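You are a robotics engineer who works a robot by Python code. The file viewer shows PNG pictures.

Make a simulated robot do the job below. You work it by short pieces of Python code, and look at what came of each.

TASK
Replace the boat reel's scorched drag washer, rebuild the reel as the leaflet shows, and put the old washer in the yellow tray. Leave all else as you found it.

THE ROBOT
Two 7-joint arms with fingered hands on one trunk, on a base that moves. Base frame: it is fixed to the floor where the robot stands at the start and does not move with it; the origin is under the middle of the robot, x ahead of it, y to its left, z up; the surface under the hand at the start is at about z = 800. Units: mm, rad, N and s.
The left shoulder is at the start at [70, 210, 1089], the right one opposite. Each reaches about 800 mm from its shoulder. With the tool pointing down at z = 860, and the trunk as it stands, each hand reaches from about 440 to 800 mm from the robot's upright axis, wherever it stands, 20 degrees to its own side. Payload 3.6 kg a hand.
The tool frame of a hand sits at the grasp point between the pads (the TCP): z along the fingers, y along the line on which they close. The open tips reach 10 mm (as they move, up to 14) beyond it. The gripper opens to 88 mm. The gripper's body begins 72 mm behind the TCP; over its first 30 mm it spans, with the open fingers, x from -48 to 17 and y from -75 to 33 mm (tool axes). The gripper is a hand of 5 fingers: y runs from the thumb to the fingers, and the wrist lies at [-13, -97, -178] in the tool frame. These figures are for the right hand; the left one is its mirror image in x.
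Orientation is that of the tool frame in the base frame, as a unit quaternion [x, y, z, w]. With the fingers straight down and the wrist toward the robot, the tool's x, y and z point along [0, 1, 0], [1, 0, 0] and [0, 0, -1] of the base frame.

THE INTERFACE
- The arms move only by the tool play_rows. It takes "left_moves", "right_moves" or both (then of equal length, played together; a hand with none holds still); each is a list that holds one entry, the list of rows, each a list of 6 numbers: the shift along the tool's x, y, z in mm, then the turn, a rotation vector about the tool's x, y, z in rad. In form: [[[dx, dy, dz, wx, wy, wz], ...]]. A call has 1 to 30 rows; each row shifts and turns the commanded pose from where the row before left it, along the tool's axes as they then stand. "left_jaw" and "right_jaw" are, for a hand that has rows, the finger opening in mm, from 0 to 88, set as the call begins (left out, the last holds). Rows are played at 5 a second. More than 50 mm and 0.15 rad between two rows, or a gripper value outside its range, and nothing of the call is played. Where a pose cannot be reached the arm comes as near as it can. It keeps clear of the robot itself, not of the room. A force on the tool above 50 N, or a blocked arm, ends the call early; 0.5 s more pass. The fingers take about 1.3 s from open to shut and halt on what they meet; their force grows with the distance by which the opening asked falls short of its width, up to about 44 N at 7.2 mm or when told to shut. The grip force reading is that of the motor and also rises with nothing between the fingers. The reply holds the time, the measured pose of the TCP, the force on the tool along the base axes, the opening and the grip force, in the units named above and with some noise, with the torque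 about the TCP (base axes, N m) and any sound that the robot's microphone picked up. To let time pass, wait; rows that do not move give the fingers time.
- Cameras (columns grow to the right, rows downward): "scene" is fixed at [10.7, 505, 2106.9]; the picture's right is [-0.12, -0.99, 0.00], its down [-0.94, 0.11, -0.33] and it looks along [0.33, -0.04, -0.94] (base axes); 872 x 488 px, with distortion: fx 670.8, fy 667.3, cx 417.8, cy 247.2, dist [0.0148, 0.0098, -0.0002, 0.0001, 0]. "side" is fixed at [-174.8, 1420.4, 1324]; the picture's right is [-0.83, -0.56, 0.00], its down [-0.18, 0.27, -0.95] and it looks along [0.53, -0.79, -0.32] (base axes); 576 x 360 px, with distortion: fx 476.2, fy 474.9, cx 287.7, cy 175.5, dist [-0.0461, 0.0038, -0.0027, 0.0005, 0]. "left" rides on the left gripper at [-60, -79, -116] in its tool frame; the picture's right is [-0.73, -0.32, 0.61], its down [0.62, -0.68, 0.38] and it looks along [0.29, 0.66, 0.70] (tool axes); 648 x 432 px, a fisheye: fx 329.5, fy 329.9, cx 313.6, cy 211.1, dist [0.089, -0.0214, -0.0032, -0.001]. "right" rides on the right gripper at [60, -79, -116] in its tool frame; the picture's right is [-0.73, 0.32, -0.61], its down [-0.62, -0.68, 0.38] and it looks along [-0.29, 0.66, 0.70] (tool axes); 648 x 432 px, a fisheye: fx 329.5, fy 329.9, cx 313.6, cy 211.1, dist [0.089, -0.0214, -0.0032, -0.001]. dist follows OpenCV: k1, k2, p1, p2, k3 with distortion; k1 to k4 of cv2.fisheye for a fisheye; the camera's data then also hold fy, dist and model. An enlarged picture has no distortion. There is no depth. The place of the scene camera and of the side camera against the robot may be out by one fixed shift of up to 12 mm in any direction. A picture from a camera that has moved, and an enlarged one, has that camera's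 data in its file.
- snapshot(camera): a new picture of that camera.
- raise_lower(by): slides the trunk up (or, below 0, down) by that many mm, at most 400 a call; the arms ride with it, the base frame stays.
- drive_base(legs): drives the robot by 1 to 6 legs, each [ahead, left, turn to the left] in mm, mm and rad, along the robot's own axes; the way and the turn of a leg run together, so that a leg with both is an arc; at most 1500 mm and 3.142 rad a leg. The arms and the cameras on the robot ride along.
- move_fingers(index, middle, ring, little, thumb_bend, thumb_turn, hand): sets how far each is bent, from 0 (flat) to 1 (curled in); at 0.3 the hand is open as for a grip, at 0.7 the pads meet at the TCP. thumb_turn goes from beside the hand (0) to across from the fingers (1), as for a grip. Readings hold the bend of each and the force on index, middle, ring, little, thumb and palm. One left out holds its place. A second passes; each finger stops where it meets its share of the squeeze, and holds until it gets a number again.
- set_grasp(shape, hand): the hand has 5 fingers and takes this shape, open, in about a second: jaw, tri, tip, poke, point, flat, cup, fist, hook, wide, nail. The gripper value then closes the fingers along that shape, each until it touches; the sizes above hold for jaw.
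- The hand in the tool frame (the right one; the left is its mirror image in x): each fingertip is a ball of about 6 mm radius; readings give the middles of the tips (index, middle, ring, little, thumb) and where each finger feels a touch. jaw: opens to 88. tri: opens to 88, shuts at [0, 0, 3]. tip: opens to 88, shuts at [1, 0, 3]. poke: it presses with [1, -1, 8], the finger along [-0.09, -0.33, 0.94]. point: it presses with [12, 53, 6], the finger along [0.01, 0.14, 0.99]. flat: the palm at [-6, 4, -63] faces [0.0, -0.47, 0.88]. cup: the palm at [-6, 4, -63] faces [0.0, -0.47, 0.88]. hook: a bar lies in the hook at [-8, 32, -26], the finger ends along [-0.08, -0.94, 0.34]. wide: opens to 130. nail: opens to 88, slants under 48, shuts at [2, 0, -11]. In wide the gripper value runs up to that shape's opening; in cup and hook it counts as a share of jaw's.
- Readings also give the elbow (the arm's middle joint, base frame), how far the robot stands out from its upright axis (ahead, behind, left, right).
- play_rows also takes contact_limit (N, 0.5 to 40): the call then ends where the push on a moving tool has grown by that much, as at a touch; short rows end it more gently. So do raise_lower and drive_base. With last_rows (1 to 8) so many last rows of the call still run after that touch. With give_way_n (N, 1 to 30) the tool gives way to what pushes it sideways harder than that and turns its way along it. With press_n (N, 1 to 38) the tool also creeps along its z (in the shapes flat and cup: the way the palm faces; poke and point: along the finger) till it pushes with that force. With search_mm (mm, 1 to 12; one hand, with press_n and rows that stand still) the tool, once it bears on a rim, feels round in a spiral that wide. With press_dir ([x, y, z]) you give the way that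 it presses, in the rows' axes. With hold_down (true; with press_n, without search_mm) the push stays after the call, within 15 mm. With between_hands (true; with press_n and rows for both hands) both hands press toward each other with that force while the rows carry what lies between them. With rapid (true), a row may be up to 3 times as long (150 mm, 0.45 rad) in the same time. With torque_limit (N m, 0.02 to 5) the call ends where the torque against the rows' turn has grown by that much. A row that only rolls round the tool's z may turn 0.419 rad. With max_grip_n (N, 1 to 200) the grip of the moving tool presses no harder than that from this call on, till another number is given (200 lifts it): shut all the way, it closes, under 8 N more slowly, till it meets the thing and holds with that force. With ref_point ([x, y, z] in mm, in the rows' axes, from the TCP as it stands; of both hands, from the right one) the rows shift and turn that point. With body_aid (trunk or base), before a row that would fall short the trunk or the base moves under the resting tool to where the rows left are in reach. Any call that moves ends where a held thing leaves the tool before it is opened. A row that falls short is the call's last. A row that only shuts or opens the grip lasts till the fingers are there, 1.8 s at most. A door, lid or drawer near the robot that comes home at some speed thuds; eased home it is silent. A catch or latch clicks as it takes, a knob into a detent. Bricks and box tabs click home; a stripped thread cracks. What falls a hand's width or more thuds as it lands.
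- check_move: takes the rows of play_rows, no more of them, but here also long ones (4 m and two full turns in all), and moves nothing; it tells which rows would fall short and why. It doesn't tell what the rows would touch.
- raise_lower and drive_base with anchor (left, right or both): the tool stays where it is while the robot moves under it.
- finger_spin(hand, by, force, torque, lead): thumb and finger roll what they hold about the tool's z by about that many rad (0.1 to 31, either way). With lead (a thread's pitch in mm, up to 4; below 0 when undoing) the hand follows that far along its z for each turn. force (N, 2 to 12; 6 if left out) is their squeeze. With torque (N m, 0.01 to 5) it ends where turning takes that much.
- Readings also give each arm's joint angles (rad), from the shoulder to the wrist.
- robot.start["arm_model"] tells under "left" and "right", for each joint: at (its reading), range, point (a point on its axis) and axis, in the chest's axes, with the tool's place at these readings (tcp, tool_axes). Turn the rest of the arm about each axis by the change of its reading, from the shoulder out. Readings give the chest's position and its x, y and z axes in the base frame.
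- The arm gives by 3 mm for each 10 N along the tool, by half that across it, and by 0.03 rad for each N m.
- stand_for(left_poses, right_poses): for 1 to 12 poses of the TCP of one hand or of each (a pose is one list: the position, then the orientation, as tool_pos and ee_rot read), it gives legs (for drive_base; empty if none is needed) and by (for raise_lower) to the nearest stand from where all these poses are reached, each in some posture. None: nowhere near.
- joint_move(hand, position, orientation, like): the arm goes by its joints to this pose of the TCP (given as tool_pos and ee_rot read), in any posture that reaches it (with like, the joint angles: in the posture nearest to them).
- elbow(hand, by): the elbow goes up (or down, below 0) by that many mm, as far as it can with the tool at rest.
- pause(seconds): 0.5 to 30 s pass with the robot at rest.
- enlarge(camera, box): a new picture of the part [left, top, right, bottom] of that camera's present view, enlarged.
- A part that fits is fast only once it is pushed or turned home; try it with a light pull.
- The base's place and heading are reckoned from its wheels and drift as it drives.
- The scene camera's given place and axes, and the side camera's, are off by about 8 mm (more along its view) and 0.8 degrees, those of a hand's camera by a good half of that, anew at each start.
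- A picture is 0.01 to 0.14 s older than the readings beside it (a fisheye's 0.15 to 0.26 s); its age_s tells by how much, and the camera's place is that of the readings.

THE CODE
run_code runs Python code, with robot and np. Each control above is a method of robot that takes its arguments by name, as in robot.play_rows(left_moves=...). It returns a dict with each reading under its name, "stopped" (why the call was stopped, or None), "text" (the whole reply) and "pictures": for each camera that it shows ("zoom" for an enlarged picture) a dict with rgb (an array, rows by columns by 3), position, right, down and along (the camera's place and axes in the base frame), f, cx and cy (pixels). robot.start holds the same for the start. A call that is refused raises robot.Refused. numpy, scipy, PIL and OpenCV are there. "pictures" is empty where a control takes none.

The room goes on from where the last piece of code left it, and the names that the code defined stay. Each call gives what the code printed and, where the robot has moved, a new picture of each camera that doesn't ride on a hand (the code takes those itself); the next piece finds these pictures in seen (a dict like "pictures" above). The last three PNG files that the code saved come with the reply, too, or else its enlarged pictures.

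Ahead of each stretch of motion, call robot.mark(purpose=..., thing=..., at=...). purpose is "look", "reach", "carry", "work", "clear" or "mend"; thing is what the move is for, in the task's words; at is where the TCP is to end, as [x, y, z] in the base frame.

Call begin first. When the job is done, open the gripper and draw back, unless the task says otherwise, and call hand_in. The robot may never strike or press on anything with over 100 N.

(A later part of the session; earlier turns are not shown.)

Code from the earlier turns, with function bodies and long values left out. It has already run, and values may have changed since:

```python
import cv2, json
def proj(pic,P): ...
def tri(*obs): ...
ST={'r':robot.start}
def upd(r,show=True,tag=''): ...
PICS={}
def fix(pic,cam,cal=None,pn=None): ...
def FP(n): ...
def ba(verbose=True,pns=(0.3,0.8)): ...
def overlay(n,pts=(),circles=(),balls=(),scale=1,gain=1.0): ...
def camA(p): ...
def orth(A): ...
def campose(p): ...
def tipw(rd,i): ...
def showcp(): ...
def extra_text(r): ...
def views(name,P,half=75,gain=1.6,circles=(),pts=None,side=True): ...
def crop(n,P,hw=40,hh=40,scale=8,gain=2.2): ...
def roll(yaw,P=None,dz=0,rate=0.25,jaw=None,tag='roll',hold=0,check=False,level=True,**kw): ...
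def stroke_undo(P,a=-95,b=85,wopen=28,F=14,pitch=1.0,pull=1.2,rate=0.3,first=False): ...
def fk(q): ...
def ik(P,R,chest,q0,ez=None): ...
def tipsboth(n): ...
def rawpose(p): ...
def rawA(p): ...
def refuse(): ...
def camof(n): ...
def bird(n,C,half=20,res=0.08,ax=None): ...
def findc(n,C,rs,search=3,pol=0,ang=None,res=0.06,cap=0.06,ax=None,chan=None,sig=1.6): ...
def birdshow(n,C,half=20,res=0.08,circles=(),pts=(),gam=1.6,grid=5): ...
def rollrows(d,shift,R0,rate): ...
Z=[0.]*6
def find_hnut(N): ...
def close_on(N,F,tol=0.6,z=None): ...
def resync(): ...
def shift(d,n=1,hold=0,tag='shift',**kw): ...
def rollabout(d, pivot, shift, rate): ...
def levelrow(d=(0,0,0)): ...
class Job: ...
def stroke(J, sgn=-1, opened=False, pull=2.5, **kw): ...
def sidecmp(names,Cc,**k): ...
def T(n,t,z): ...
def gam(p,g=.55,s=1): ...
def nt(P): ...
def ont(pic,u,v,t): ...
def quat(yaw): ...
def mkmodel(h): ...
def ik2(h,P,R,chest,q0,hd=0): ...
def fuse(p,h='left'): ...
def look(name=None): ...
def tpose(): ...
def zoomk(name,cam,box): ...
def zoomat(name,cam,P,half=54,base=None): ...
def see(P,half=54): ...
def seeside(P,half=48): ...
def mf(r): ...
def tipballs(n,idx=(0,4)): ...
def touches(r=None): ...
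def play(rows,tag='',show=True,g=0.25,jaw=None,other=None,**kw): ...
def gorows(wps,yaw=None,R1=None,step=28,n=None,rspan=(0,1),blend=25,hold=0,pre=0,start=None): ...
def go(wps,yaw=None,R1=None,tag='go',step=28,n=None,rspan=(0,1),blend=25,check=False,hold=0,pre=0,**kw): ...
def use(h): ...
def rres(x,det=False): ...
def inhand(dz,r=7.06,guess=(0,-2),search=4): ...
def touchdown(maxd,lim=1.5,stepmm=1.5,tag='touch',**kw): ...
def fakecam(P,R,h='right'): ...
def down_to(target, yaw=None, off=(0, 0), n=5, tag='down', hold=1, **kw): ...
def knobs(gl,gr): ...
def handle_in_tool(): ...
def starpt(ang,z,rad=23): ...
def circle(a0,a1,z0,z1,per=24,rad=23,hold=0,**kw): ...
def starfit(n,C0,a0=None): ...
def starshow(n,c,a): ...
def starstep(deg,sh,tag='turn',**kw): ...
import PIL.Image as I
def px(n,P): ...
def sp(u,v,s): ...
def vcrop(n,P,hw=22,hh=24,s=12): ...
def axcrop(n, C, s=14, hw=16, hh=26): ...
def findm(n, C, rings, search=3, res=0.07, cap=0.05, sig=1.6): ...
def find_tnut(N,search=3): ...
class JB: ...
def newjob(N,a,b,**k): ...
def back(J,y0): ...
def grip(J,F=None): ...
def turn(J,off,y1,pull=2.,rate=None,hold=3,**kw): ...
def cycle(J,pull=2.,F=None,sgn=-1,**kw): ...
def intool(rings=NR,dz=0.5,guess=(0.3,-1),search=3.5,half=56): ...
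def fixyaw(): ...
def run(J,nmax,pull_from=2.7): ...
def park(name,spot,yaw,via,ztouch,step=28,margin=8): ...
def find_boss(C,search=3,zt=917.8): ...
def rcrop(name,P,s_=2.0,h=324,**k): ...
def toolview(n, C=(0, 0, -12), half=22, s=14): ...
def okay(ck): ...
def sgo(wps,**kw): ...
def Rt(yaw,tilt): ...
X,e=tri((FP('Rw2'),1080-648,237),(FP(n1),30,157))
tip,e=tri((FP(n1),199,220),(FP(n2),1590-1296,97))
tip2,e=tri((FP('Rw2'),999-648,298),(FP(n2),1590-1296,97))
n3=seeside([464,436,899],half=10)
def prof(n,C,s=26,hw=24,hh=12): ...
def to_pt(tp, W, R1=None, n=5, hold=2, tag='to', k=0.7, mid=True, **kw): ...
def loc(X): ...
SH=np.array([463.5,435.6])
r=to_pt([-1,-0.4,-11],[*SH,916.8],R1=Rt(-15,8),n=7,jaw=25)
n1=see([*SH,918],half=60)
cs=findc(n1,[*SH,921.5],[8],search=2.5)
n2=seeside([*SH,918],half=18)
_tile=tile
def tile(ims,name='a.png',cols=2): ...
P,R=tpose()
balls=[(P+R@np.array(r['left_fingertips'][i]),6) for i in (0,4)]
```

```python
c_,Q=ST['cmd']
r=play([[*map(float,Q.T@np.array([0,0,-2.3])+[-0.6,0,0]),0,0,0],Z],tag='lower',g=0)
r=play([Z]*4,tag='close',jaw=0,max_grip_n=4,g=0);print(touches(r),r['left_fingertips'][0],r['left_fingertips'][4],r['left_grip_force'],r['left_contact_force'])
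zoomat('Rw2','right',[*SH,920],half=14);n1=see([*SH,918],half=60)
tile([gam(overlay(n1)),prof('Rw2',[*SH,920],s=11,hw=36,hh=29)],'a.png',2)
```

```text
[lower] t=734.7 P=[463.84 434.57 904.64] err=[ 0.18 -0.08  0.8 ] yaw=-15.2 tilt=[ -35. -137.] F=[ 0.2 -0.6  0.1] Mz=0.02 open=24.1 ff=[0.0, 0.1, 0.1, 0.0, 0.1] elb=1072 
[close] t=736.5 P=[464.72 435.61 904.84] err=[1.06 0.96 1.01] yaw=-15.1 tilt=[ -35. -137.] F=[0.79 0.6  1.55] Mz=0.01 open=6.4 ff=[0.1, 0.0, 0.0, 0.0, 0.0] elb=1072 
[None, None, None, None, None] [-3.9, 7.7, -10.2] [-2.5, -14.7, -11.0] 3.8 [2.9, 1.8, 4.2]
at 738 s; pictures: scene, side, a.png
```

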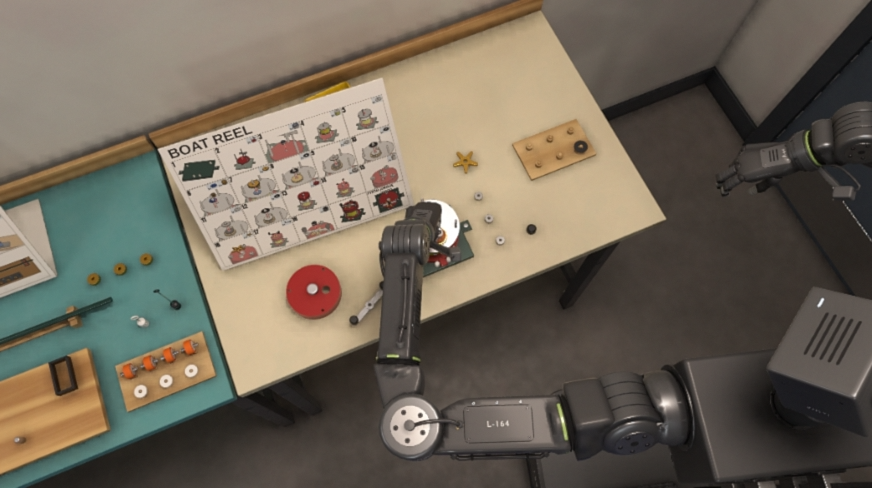

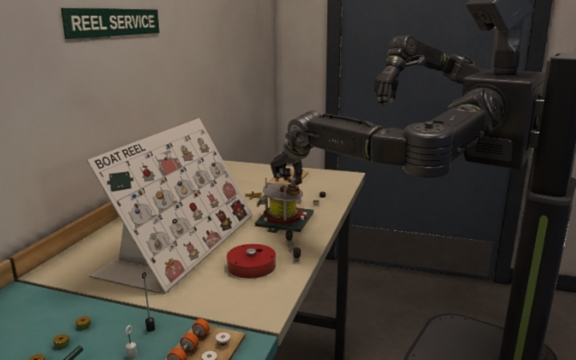

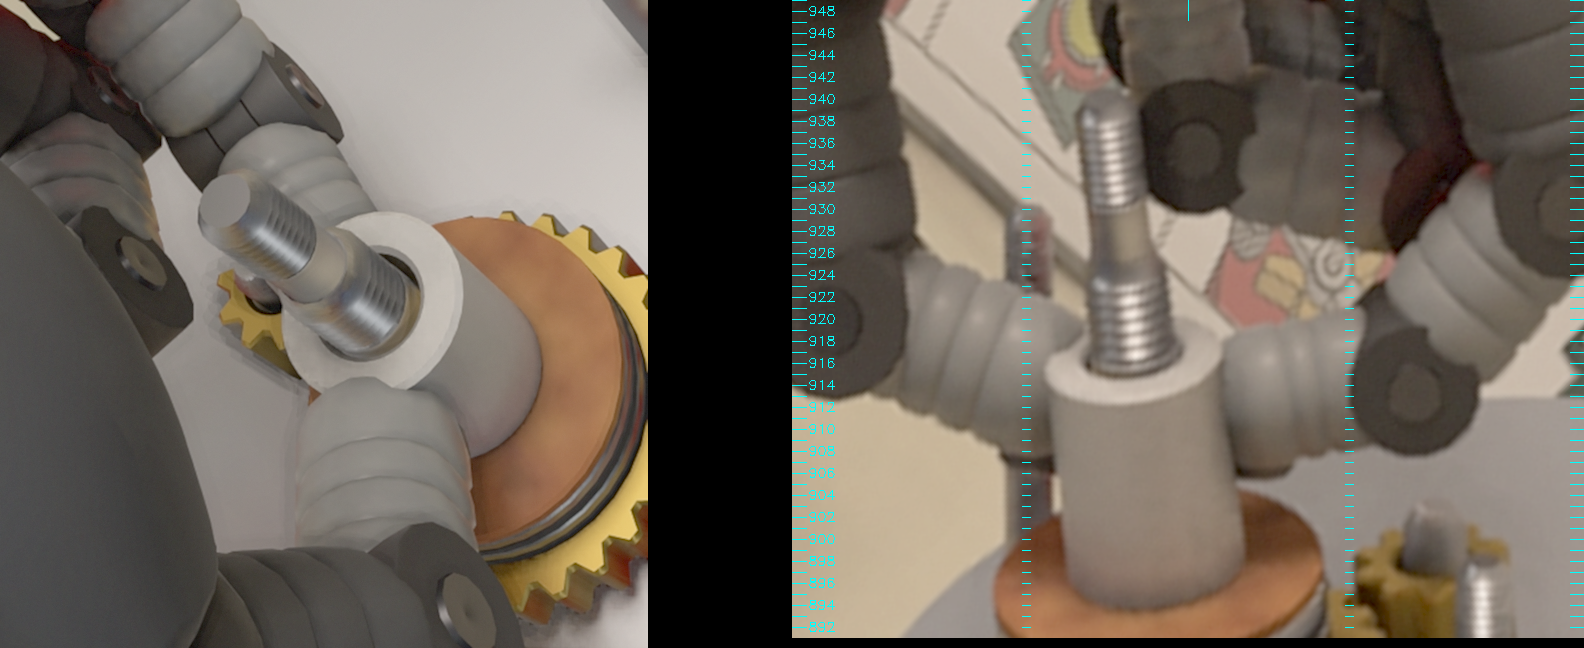

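```python
robot.mark(purpose='mend',thing='spacer sleeve',at=[464.,435.,905.])
r=play([Z,Z,Z],tag='open',jaw=26,max_grip_n=20,g=0)
zoomat('Rw4','right',[*SH,920],half=30);n1=see([*SH,910],half=70);n2=seeside([*SH,905],half=30)
tile([gam(overlay(n1)),prof('Rw4',[*SH,910],s=8,hw=48,hh=40),prof(n2,[*SH,910],s=8,hw=48,hh=40),gam(FP('Rw2')['rgb'])],'a.png',2)
```

```text
[open] t=740.0 P=[463.87 434.74 903.8 ] err=[ 0.22  0.1  -0.03] yaw=-15.2 tilt=[ -35. -137.] F=[0.25 0.76 1.26] Mz=-0.01 open=25.8 ff=[0.0, 0.0, 0.0, 0.0, 0.1] elb=1072
at 740 s; pictures: scene, side, a.png
```

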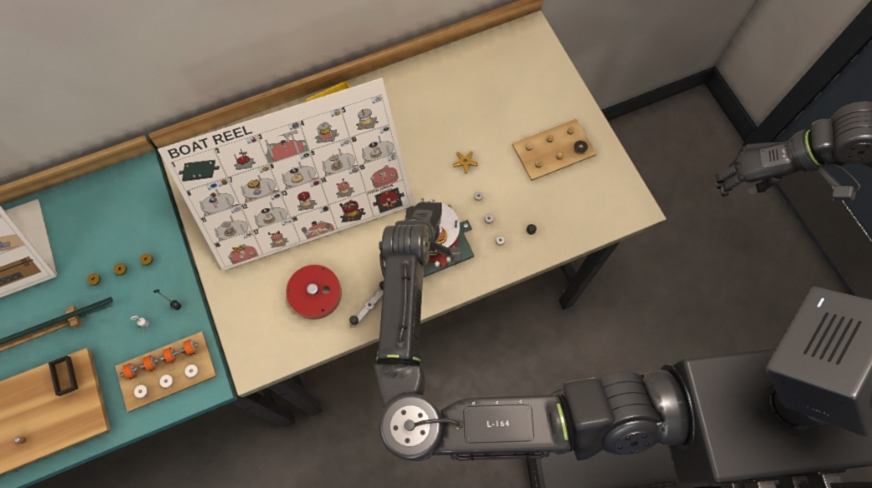

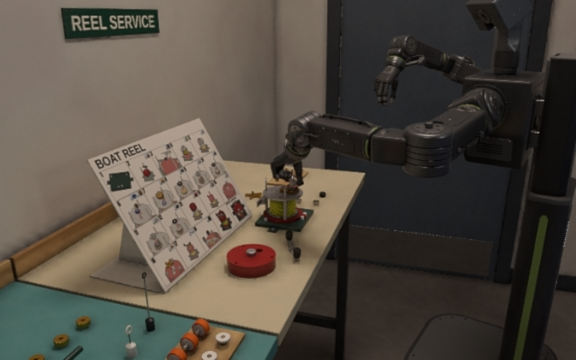

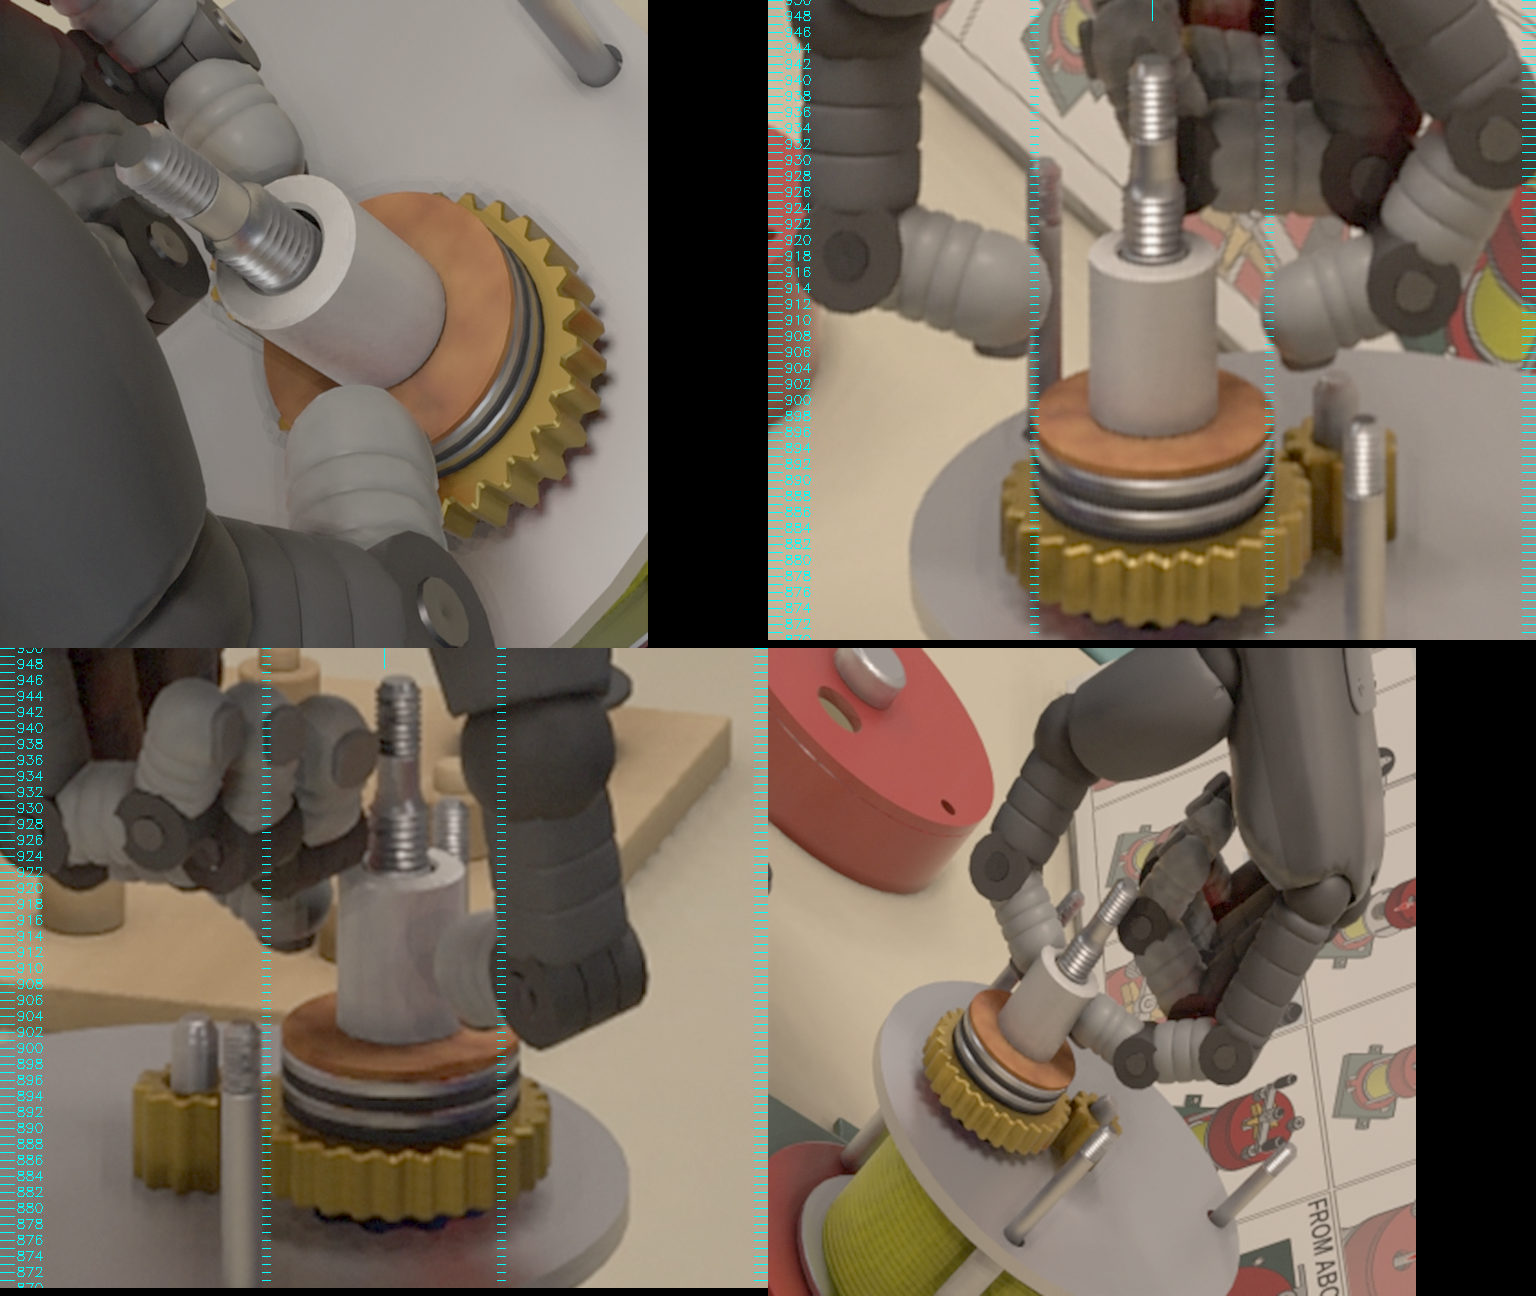

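```python
robot.mark(purpose='mend',thing='spacer sleeve',at=[463.,435.,913.5])
P=tpose()[0]
r=sgo([P+[0,0,25],[463,434.5,950]],yaw=-30,n=6,rspan=(.5,1),tag='up')
r=upd(robot.set_grasp(shape='tri',hand='left'),show=False);resync()
r=play([Z,Z],jaw=20,max_grip_n=25,tag='narrow',show=False)
n1=see([*SH,918],half=60);cs=findc(n1,[*SH,921.5],[8],search=3.5);print(cs)
SH=cs[0][:2].copy()
r=to_pt([0,0.6,0],[*SH,913.8],R1=Rt(-30,0),n=7,hold=2)
n1=see([*SH,918],half=60);cs=findc(n1,[*SH,921.5],[8],search=2.5);print(cs,loc([*cs[0][:2],913]),r['left_fingertips'])
zoomat('Rw2','right',[*SH,920],half=14);n2=seeside([*SH,918],half=18)
P,R=tpose();balls=[(P+R@np.array(r['left_fingertips'][i]),6) for i in (0,1,4)]
tile([gam(overlay(n1,circles=[cs[:2]],balls=balls)),prof('Rw2',[*SH,920],s=11,hw=36,hh=29),prof(n2,[*SH,920],s=9,hw=28,hh=26)],'a.png',3)
```

```text
[up] t=741.7 P=[462.7  435.1  950.54] err=[-0.3   0.6   0.54] yaw=-29.7 tilt=[-2.  1.] F=[ 0.4  0.6 -0.1] Mz=0.03 open=25.8 ff=[0.0, 0.0, 0.1, 0.1, 0.0] elb=1090 
(array([463.07, 433.42, 921.5 ]), np.float64(8.0), 0.65)
[to] t=746.1 P=[462.41 432.83 913.79] err=[-0.13 -0.88 -0.01] yaw=-30.2 tilt=[-1. -1.] F=[-0.18  0.38 -0.29] Mz=0.02 open=19.9 ff=[0.0, 0.0, 0.0, 0.1, 0.0] elb=1084 
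(array([463.1 , 432.06, 921.5 ]), np.float64(8.0), 0.66) [-0.32  0.99  0.79] [[-7.1, 16.5, 3.0], [8.4, 16.3, 3.1], [20.7, -5.8, -46.0], [29.0, -7.2, -52.2], [0.4, -16.1, 2.5]]
at 746 s; pictures: scene, side, a.png
```

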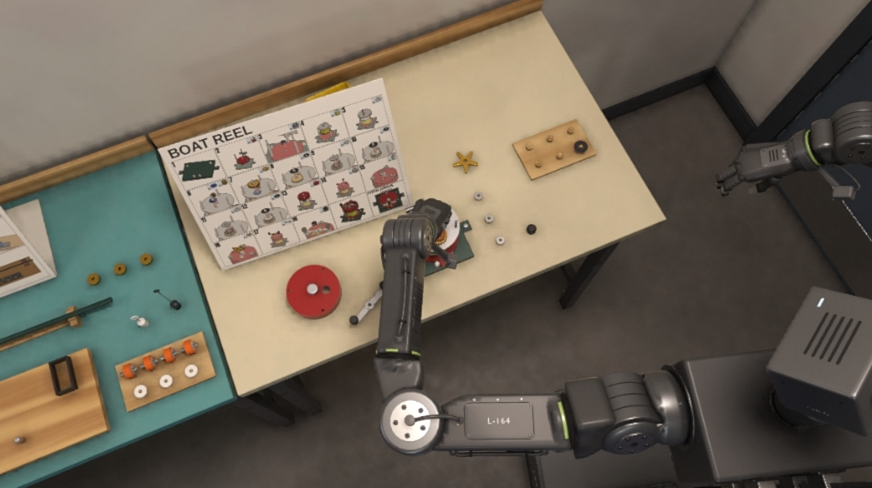

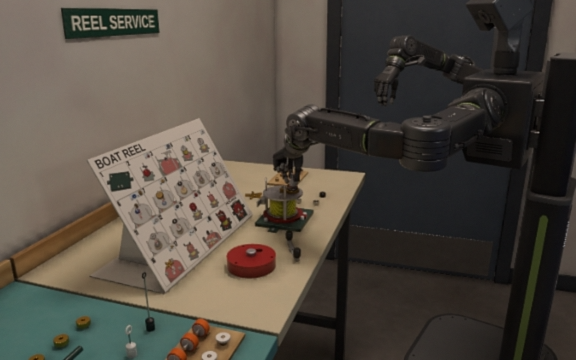

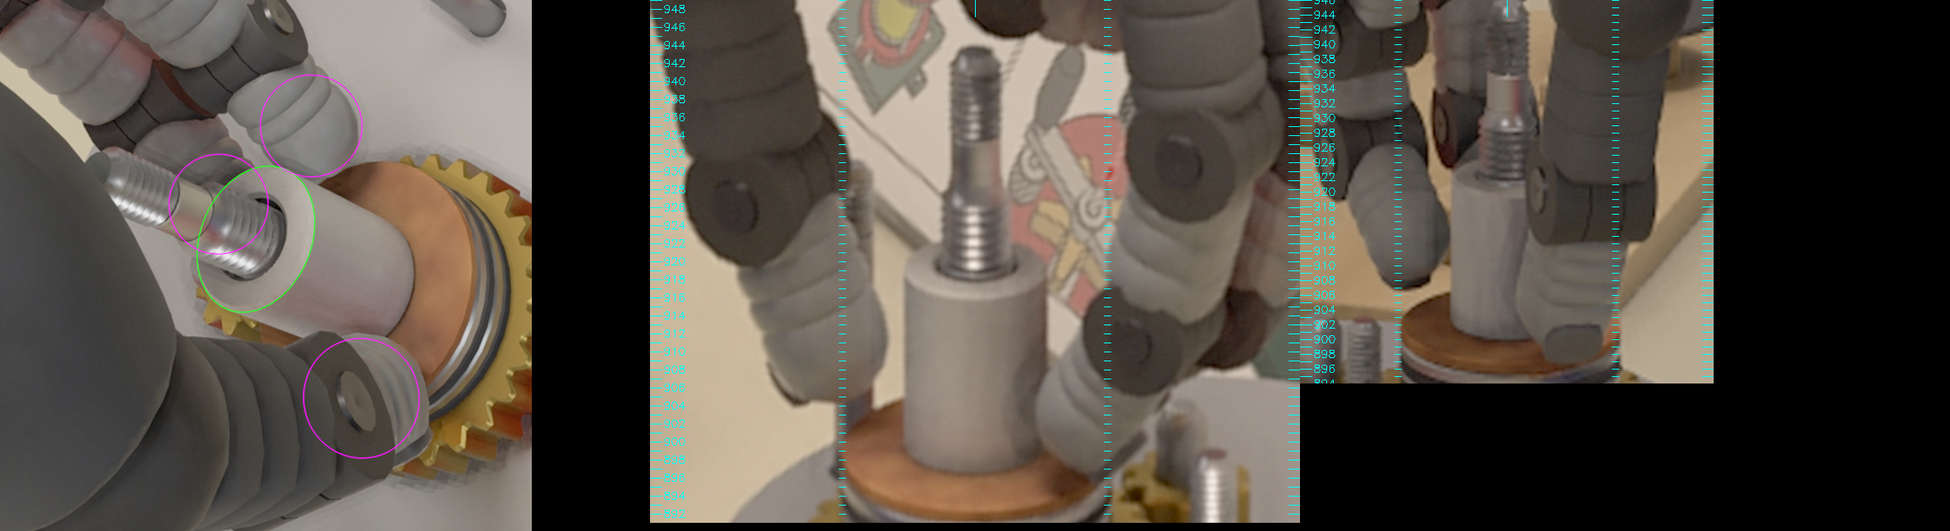

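```python
robot.mark(purpose='work',thing='spacer sleeve',at=[462.5,432.8,965.])
c_,Q=ST['cmd']
r=play([[*map(float,Q.T@np.array([0,0,d])),0,0,0] for d in (1.2,1,1,1,1,1.2,1.5,1.5,1.5,1)]+[Z]*2,tag='closelift',jaw=7.5,max_grip_n=8,g=0)
print(touches(r),r['left_fingertips'],r['left_grip_force'],r['left_contact_force'])
zoomat('Rw2','right',[*SH,920],half=14);n1=see([*SH,925],half=60);n2=seeside([*SH,918],half=18)
tile([gam(overlay(n1)),prof('Rw2',[*SH,920],s=11,hw=30,hh=29),prof(n2,[*SH,920],s=11,hw=28,hh=26)],'a.png',3)
```

```text
[closelift] t=748.6 P=[462.19 433.06 925.51] err=[-0.32 -0.44 -0.18] yaw=-30.2 tilt=[-2. -1.] F=[-0.36  0.14  1.19] Mz=-0.01 open=7.3 ff=[0.0, 0.0, 0.0, 0.0, 0.0] elb=1085 
[None, None, None, None, None] [[-6.7, 9.7, 3.2], [6.8, 11.4, 4.5], [21.0, -6.1, -48.3], [31.2, -7.0, -54.0], [0.0, -10.2, 3.7]] 1.0 [-0.4, 0.2, 4.3]
at 750 s; pictures: scene, side, a.png
```

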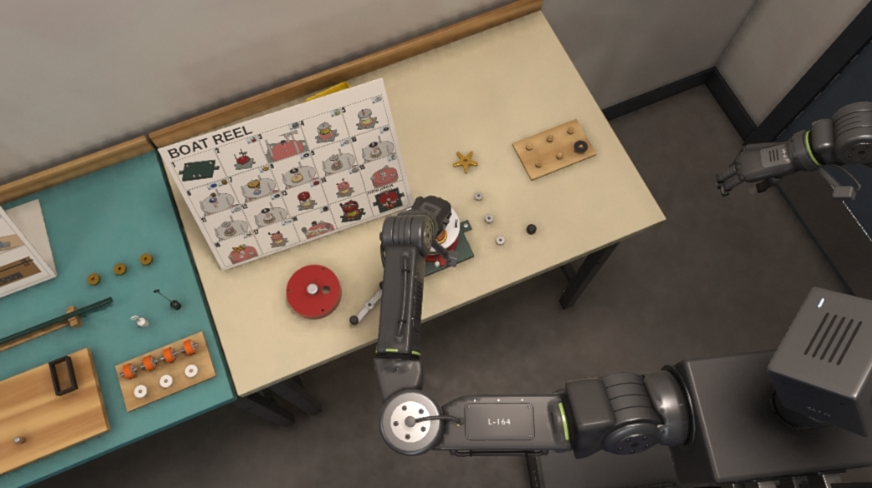

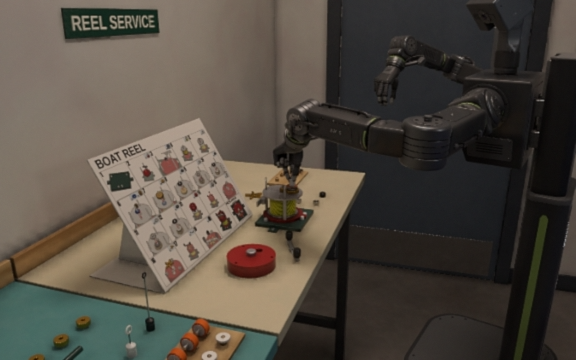

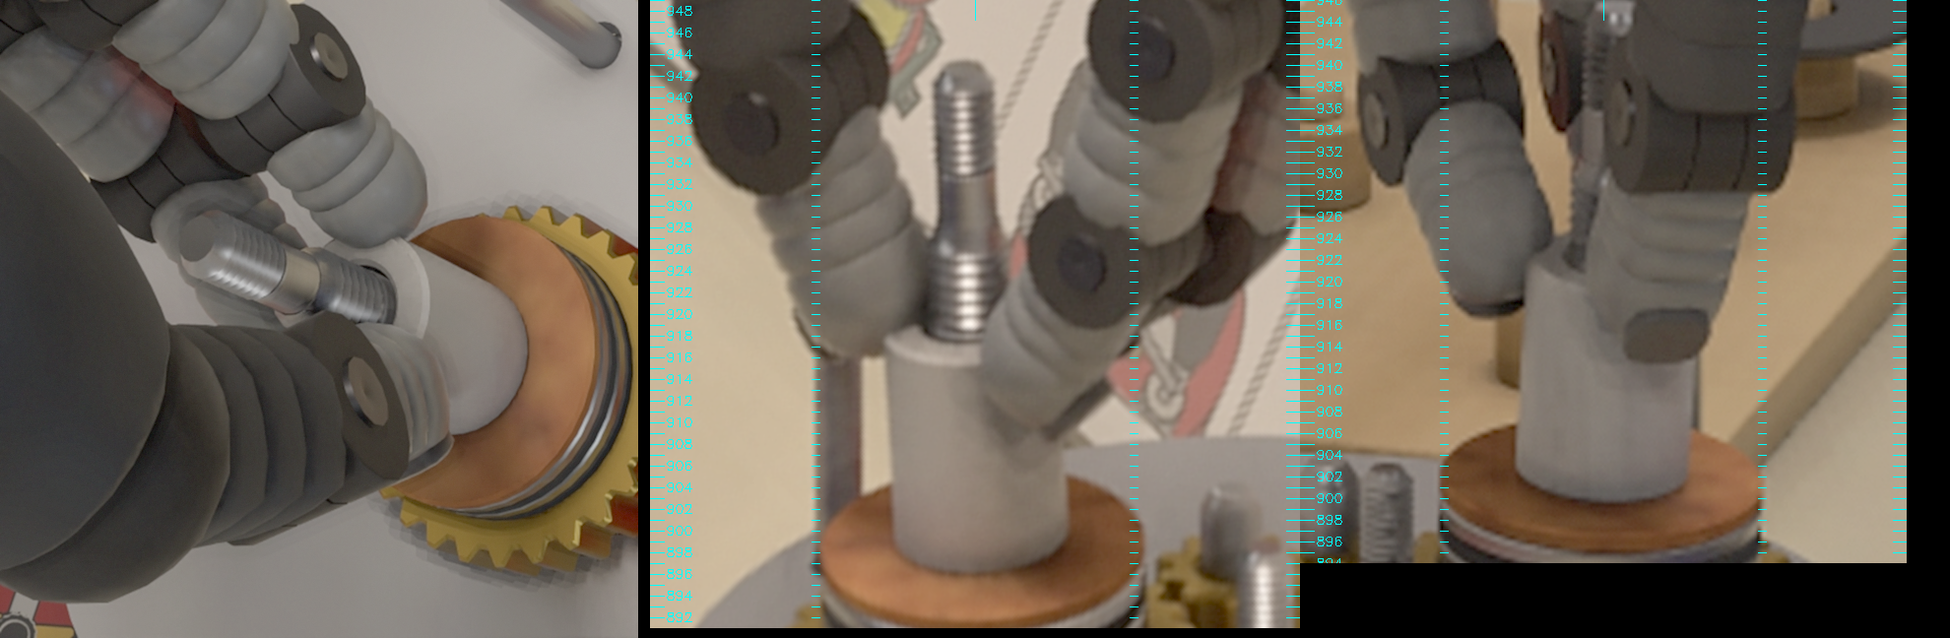

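```python
ims=[]
for i in range(8):
    nm='Rv%d'%i;zoomat(nm,'right',[*SH,912],half=12);d=PICS[nm]['reading']
    print(d['time_s'],d['left_contact_force'],d['left_finger forces'],d['left_opening'],d['left_grip_force'],d['left_tool_pos'],d['left_fingertips'][0],d['left_fingertips'][4],d.get('left_touch'))
    ims.append(prof(nm,[*SH,912],s=10,hw=22,hh=30))
tile(ims,'a.png',4)
```

```text
748.6 [-0.4, 0.2, 4.3] [0.0, 0.0, 0.0, 0.0, 0.0, 0.0] 7.3 1.0 [463.2, 433.4, 923.8] [-6.7, 9.7, 3.2] [0.0, -10.2, 3.7] None
748.6 [-0.4, 0.2, 4.3] [0.0, 0.0, 0.0, 0.0, 0.0, 0.0] 7.3 1.0 [463.2, 433.4, 923.8] [-6.7, 9.7, 3.2] [0.0, -10.2, 3.7] None
748.6 [-0.4, 0.2, 4.3] [0.0, 0.0, 0.0, 0.0, 0.0, 0.0] 7.3 1.0 [463.2, 433.4, 923.8] [-6.7, 9.7, 3.2] [0.0, -10.2, 3.7] None
748.6 [-0.4, 0.2, 4.3] [0.0, 0.0, 0.0, 0.0, 0.0, 0.0] 7.3 1.0 [463.2, 433.4, 923.8] [-6.7, 9.7, 3.2] [0.0, -10.2, 3.7] None
748.6 [-0.4, 0.2, 4.3] [0.0, 0.0, 0.0, 0.0, 0.0, 0.0] 7.3 1.0 [463.2, 433.4, 923.8] [-6.7, 9.7, 3.2] [0.0, -10.2, 3.7] None
748.6 [-0.4, 0.2, 4.3] [0.0, 0.0, 0.0, 0.0, 0.0, 0.0] 7.3 1.0 [463.2, 433.4, 923.8] [-6.7, 9.7, 3.2] [0.0, -10.2, 3.7] None
748.6 [-0.4, 0.2, 4.3] [0.0, 0.0, 0.0, 0.0, 0.0, 0.0] 7.3 1.0 [463.2, 433.4, 923.8] [-6.7, 9.7, 3.2] [0.0, -10.2, 3.7] None
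748.6 [-0.4, 0.2, 4.3] [0.0, 0.0, 0.0, 0.0, 0.0, 0.0] 7.3 1.0 [463.2, 433.4, 923.8] [-6.7, 9.7, 3.2] [0.0, -10.2, 3.7] None
at 750 s; pictures: a.png
```

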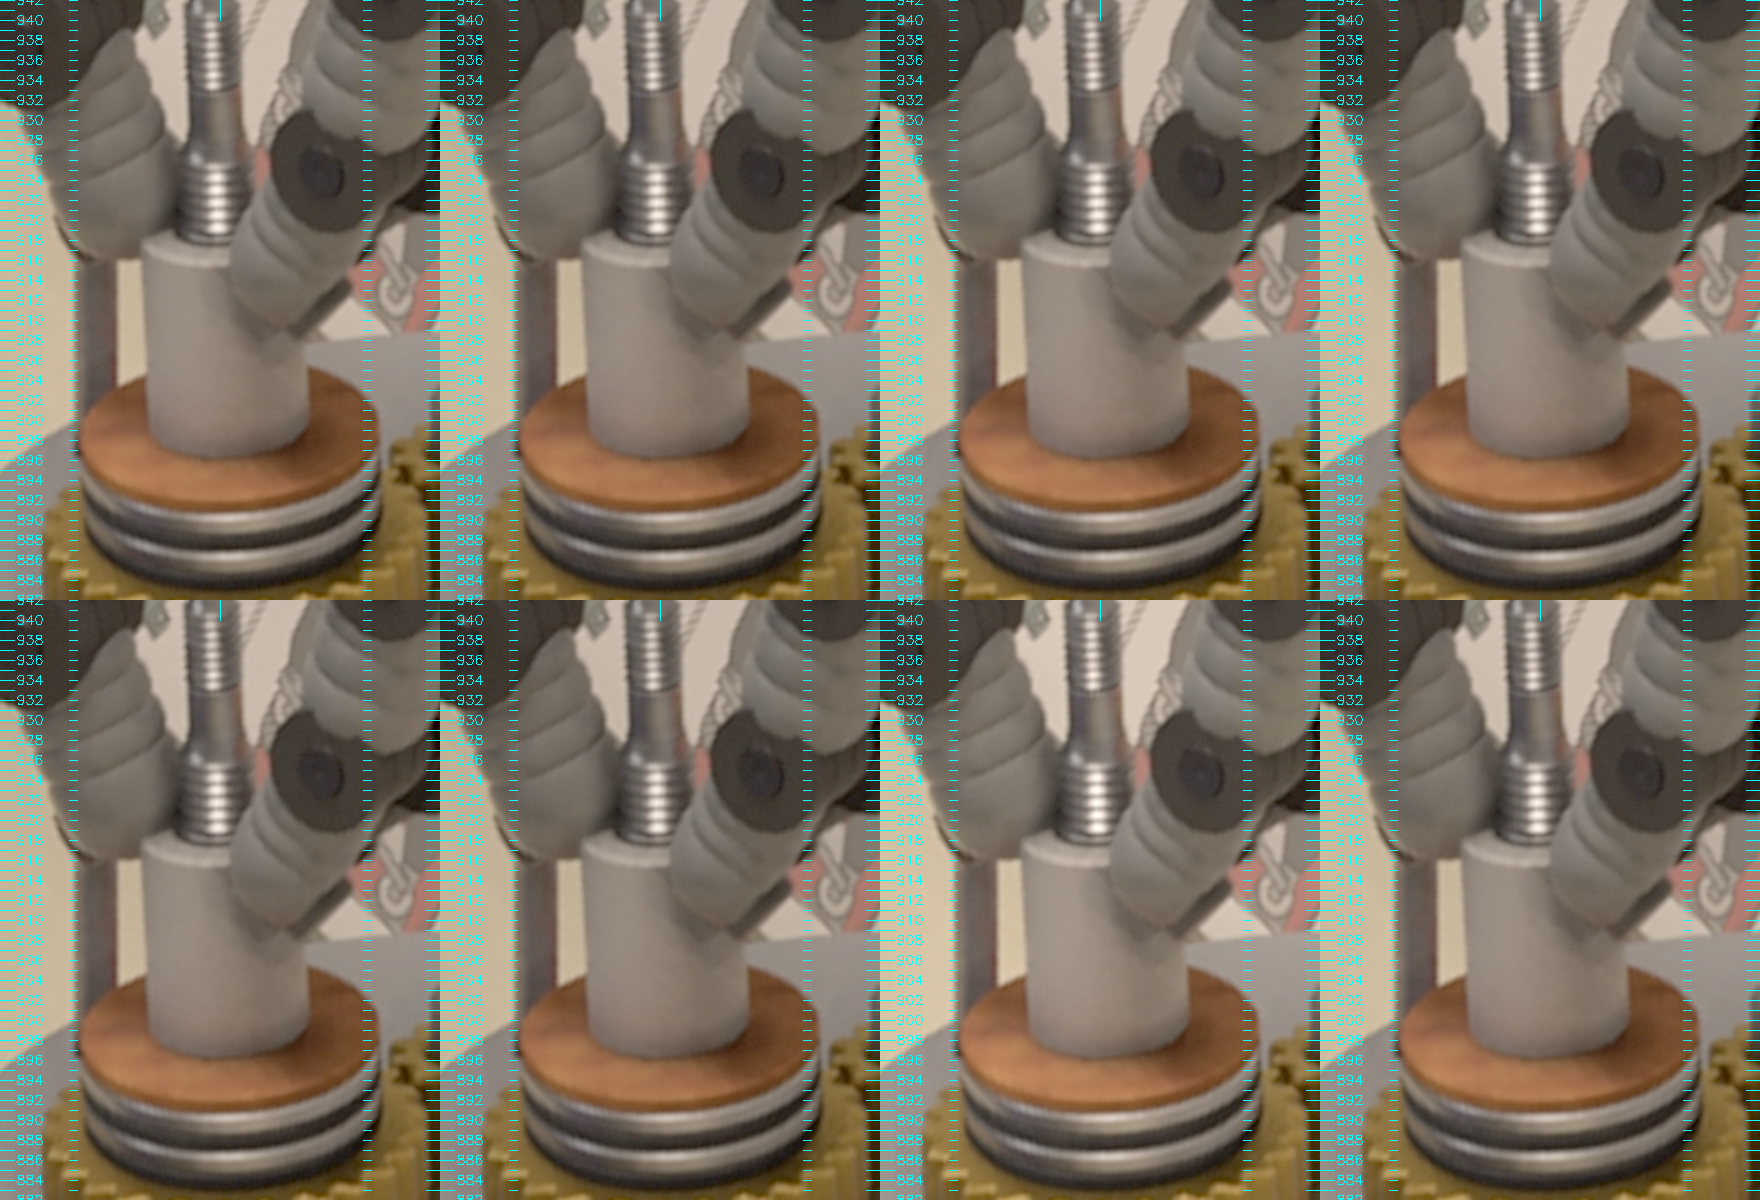

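```python
s=robot.snapshot(camera='left');print(s['text'][:600])
r=upd(robot.pause(seconds=0.5),show=False);print(r['text'][:900])
```

```text
taken
time_s: 750.2
left_tool_pos: [462.2, 434.1, 925.4]
left_ee_rot: [0.866, 0.5, -0.001, -0.002]
left_contact_force: [-0.7, 0.9, 5.5]
left_mean force: [-0.97, 0.68, 4.85]
left_moment: [-0.01, 0.05, 0.02]
left_opening: 8.5
left_grip_force: 7.4
left_shape: tri
left_bend: [0.66, 0.66, 0.97, 0.98, 0.66, 1.0]
left_finger forces: [0.0, 0.0, 0.1, 0.0, 0.1, 0.0]
left_fingertips: [[-8.0, 10.6, 3.5], [7.2, 9.6, 2.7], [21.0, -6.0, -48.9], [31.2, -7.0, -54.0], [-0.1, -9.4, 2.5]]
left_joint angles: [-0.428, 1.524, 0.485, 1.777, 1.777, -1.031, -0.4]
left_elbow: [91.8, 517.4, 1086.6]
right_tool_pos: [419.1, -81.2, 1051.3]
right_ee_rot: [0.088, 0.996, 0.001, 0.0]
right_contact_force: [0.1, -0.5, 0.2]
right_mean force: [-0.35, 0.17, -0.37]
right_moment: [-0.03, -0.02, 0.03]
right_opening: 31.0
right_grip_force: 0.0
right_shape: tri
right_bend: [0.56, 0.55, 0.95, 0.96, 0.56, 1.0]
right_finger forces: [0.0, 0.
at 750 s; pictures: scene, side
```

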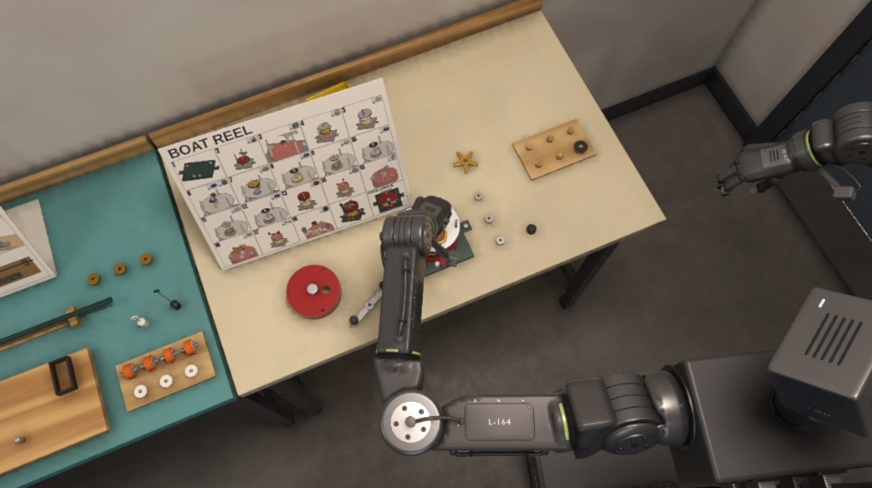

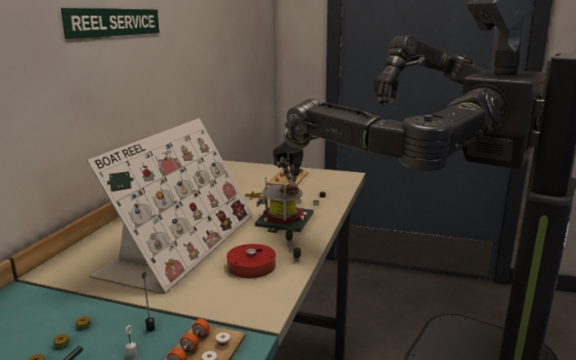

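```python
robot.mark(purpose='mend',thing='spacer sleeve',at=[463.,433.,913.5])
r=play([Z,Z],tag='open',jaw=19,max_grip_n=20,g=0)
n1=see([*SH,918],half=60);cs=findc(n1,[*SH,921.5],[8],search=3);print(cs);SH=cs[0][:2].copy()
r=to_pt([0,0.6,0],[*SH,913.5],n=3,hold=2)
n1=see([*SH,918],half=60);cs=findc(n1,[*SH,921.5],[8],search=2.5);o=loc([*cs[0][:2],913]);print(cs,o)
robot.mark(purpose='work',thing='spacer sleeve',at=[*map(float,SH),965.])
c_,Q=ST['cmd'];d0=np.array([o[0],o[1]-0.6,0])*0.8
rows=[[*map(float,Q.T@np.array([0,0,d])+(d0 if i==0 else 0)),0,0,0] for i,d in enumerate((0.3,0.3,0.3,12,6))]+[Z]*2
r=play(rows,tag='snatch',jaw=6,max_grip_n=8,g=0)
print(touches(r),r['left_fingertips'],r['left_grip_force'],r['left_contact_force'])
zoomat('Rw2','right',[*SH,920],half=14);n1=see([*SH,930],half=60);n2=seeside([*SH,918],half=18)
tile([gam(overlay(n1)),prof('Rw2',[*SH,920],s=11,hw=30,hh=29),prof(n2,[*SH,920],s=11,hw=28,hh=26)],'a.png',3)
```

```text
[open] t=751.8 P=[461.88 433.54 926.26] err=[-0.63  0.05  0.56] yaw=-30.2 tilt=[-2. -1.] F=[0.19 0.32 2.58] Mz=0.01 open=21.3 ff=[0.0, 0.0, 0.0, 0.0, 0.0] elb=1083 
(array([464.36, 432.94, 921.5 ]), np.float64(8.0), 0.61)
[to] t=752.9 P=[464.82 433.84 912.52] err=[ 0.54  0.64 -0.59] yaw=-30.1 tilt=[-4. -1.] F=[ 0.01  0.07 -0.09] Mz=-0.03 open=21.3 ff=[0.0, 0.0, 0.0, 0.0, 0.0] elb=1089 
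(array([464.57, 433.24, 921.5 ]), np.float64(8.0), 0.62) [-0.65  0.09 -0.48]
[snatch] t=755.2 P=[464.22 433.05 932.13] err=[ 0.42 -0.07  0.27] yaw=-30.2 tilt=[-3. -1.] F=[-0.42  1.16  0.32] Mz=0.01 open=6.6 ff=[0.7, 0.8, 0.0, 0.0, 1.8] elb=1087 
[[-6.1, 6.1, 3.2], [3.9, 5.2, 8.0], None, None, [-0.1, -6.7, 2.6]] [[-7.7, 7.6, 3.3], [6.6, 7.7, 2.8], [21.2, -4.5, -51.6], [30.7, -5.8, -57.0], [1.1, -9.3, 1.9]] 3.1 [-0.9, 0.8, -0.1]
at 755 s; pictures: scene, side, a.png
```

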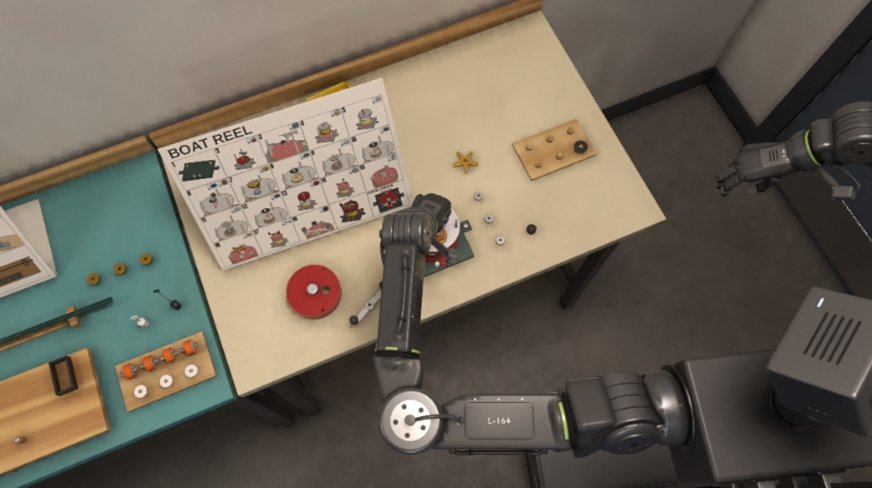

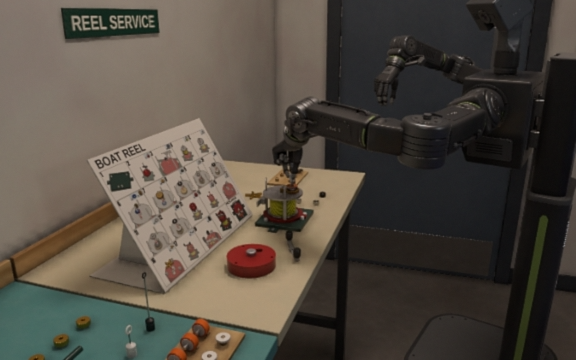

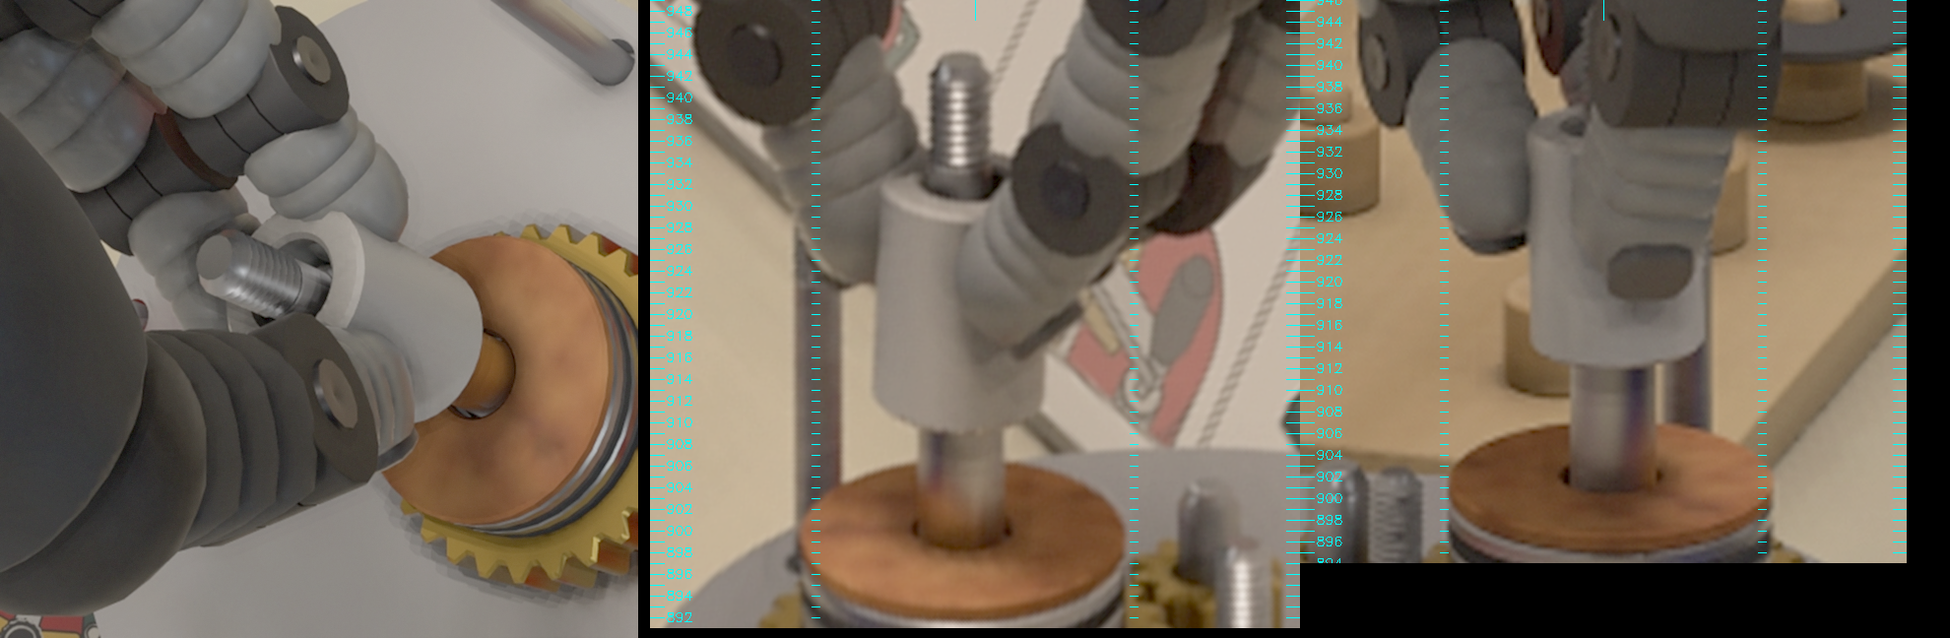

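```python
c_,Q=ST['cmd']
r=play([[*map(float,Q.T@np.array([0,0,d])),0,0,0] for d in (4,7,9,9,7,4)]+[Z]*2,tag='lift',g=0)
print(touches(r),r['left_grip_force'])
P,R=tpose()
zoomat('Rw2','right',P-[0,0,10],half=14);n1=see(P-[0,0,5],half=60);n2=seeside(P-[0,0,10],half=18)
tile([gam(overlay(n1)),prof('Rw2',P-[0,0,10],s=11,hw=30,hh=29),prof(n2,P-[0,0,10],s=11,hw=28,hh=26)],'a.png',3)
```

```text
[lift] t=757.2 P=[464.37 432.39 971.29] err=[ 0.57 -0.73 -0.57] yaw=-30.1 tilt=[-4.  1.] F=[-0.22 -0.35  0.22] Mz=0.01 open=3.0 ff=[0.7, 0.6, 0.1, 0.0, 0.9] elb=1101 
[[-7.2, 5.5, 3.1], [5.5, 5.4, 4.6], None, None, [0.5, -6.6, 2.7]] 0.7
at 757 s; pictures: scene, side, a.png
```

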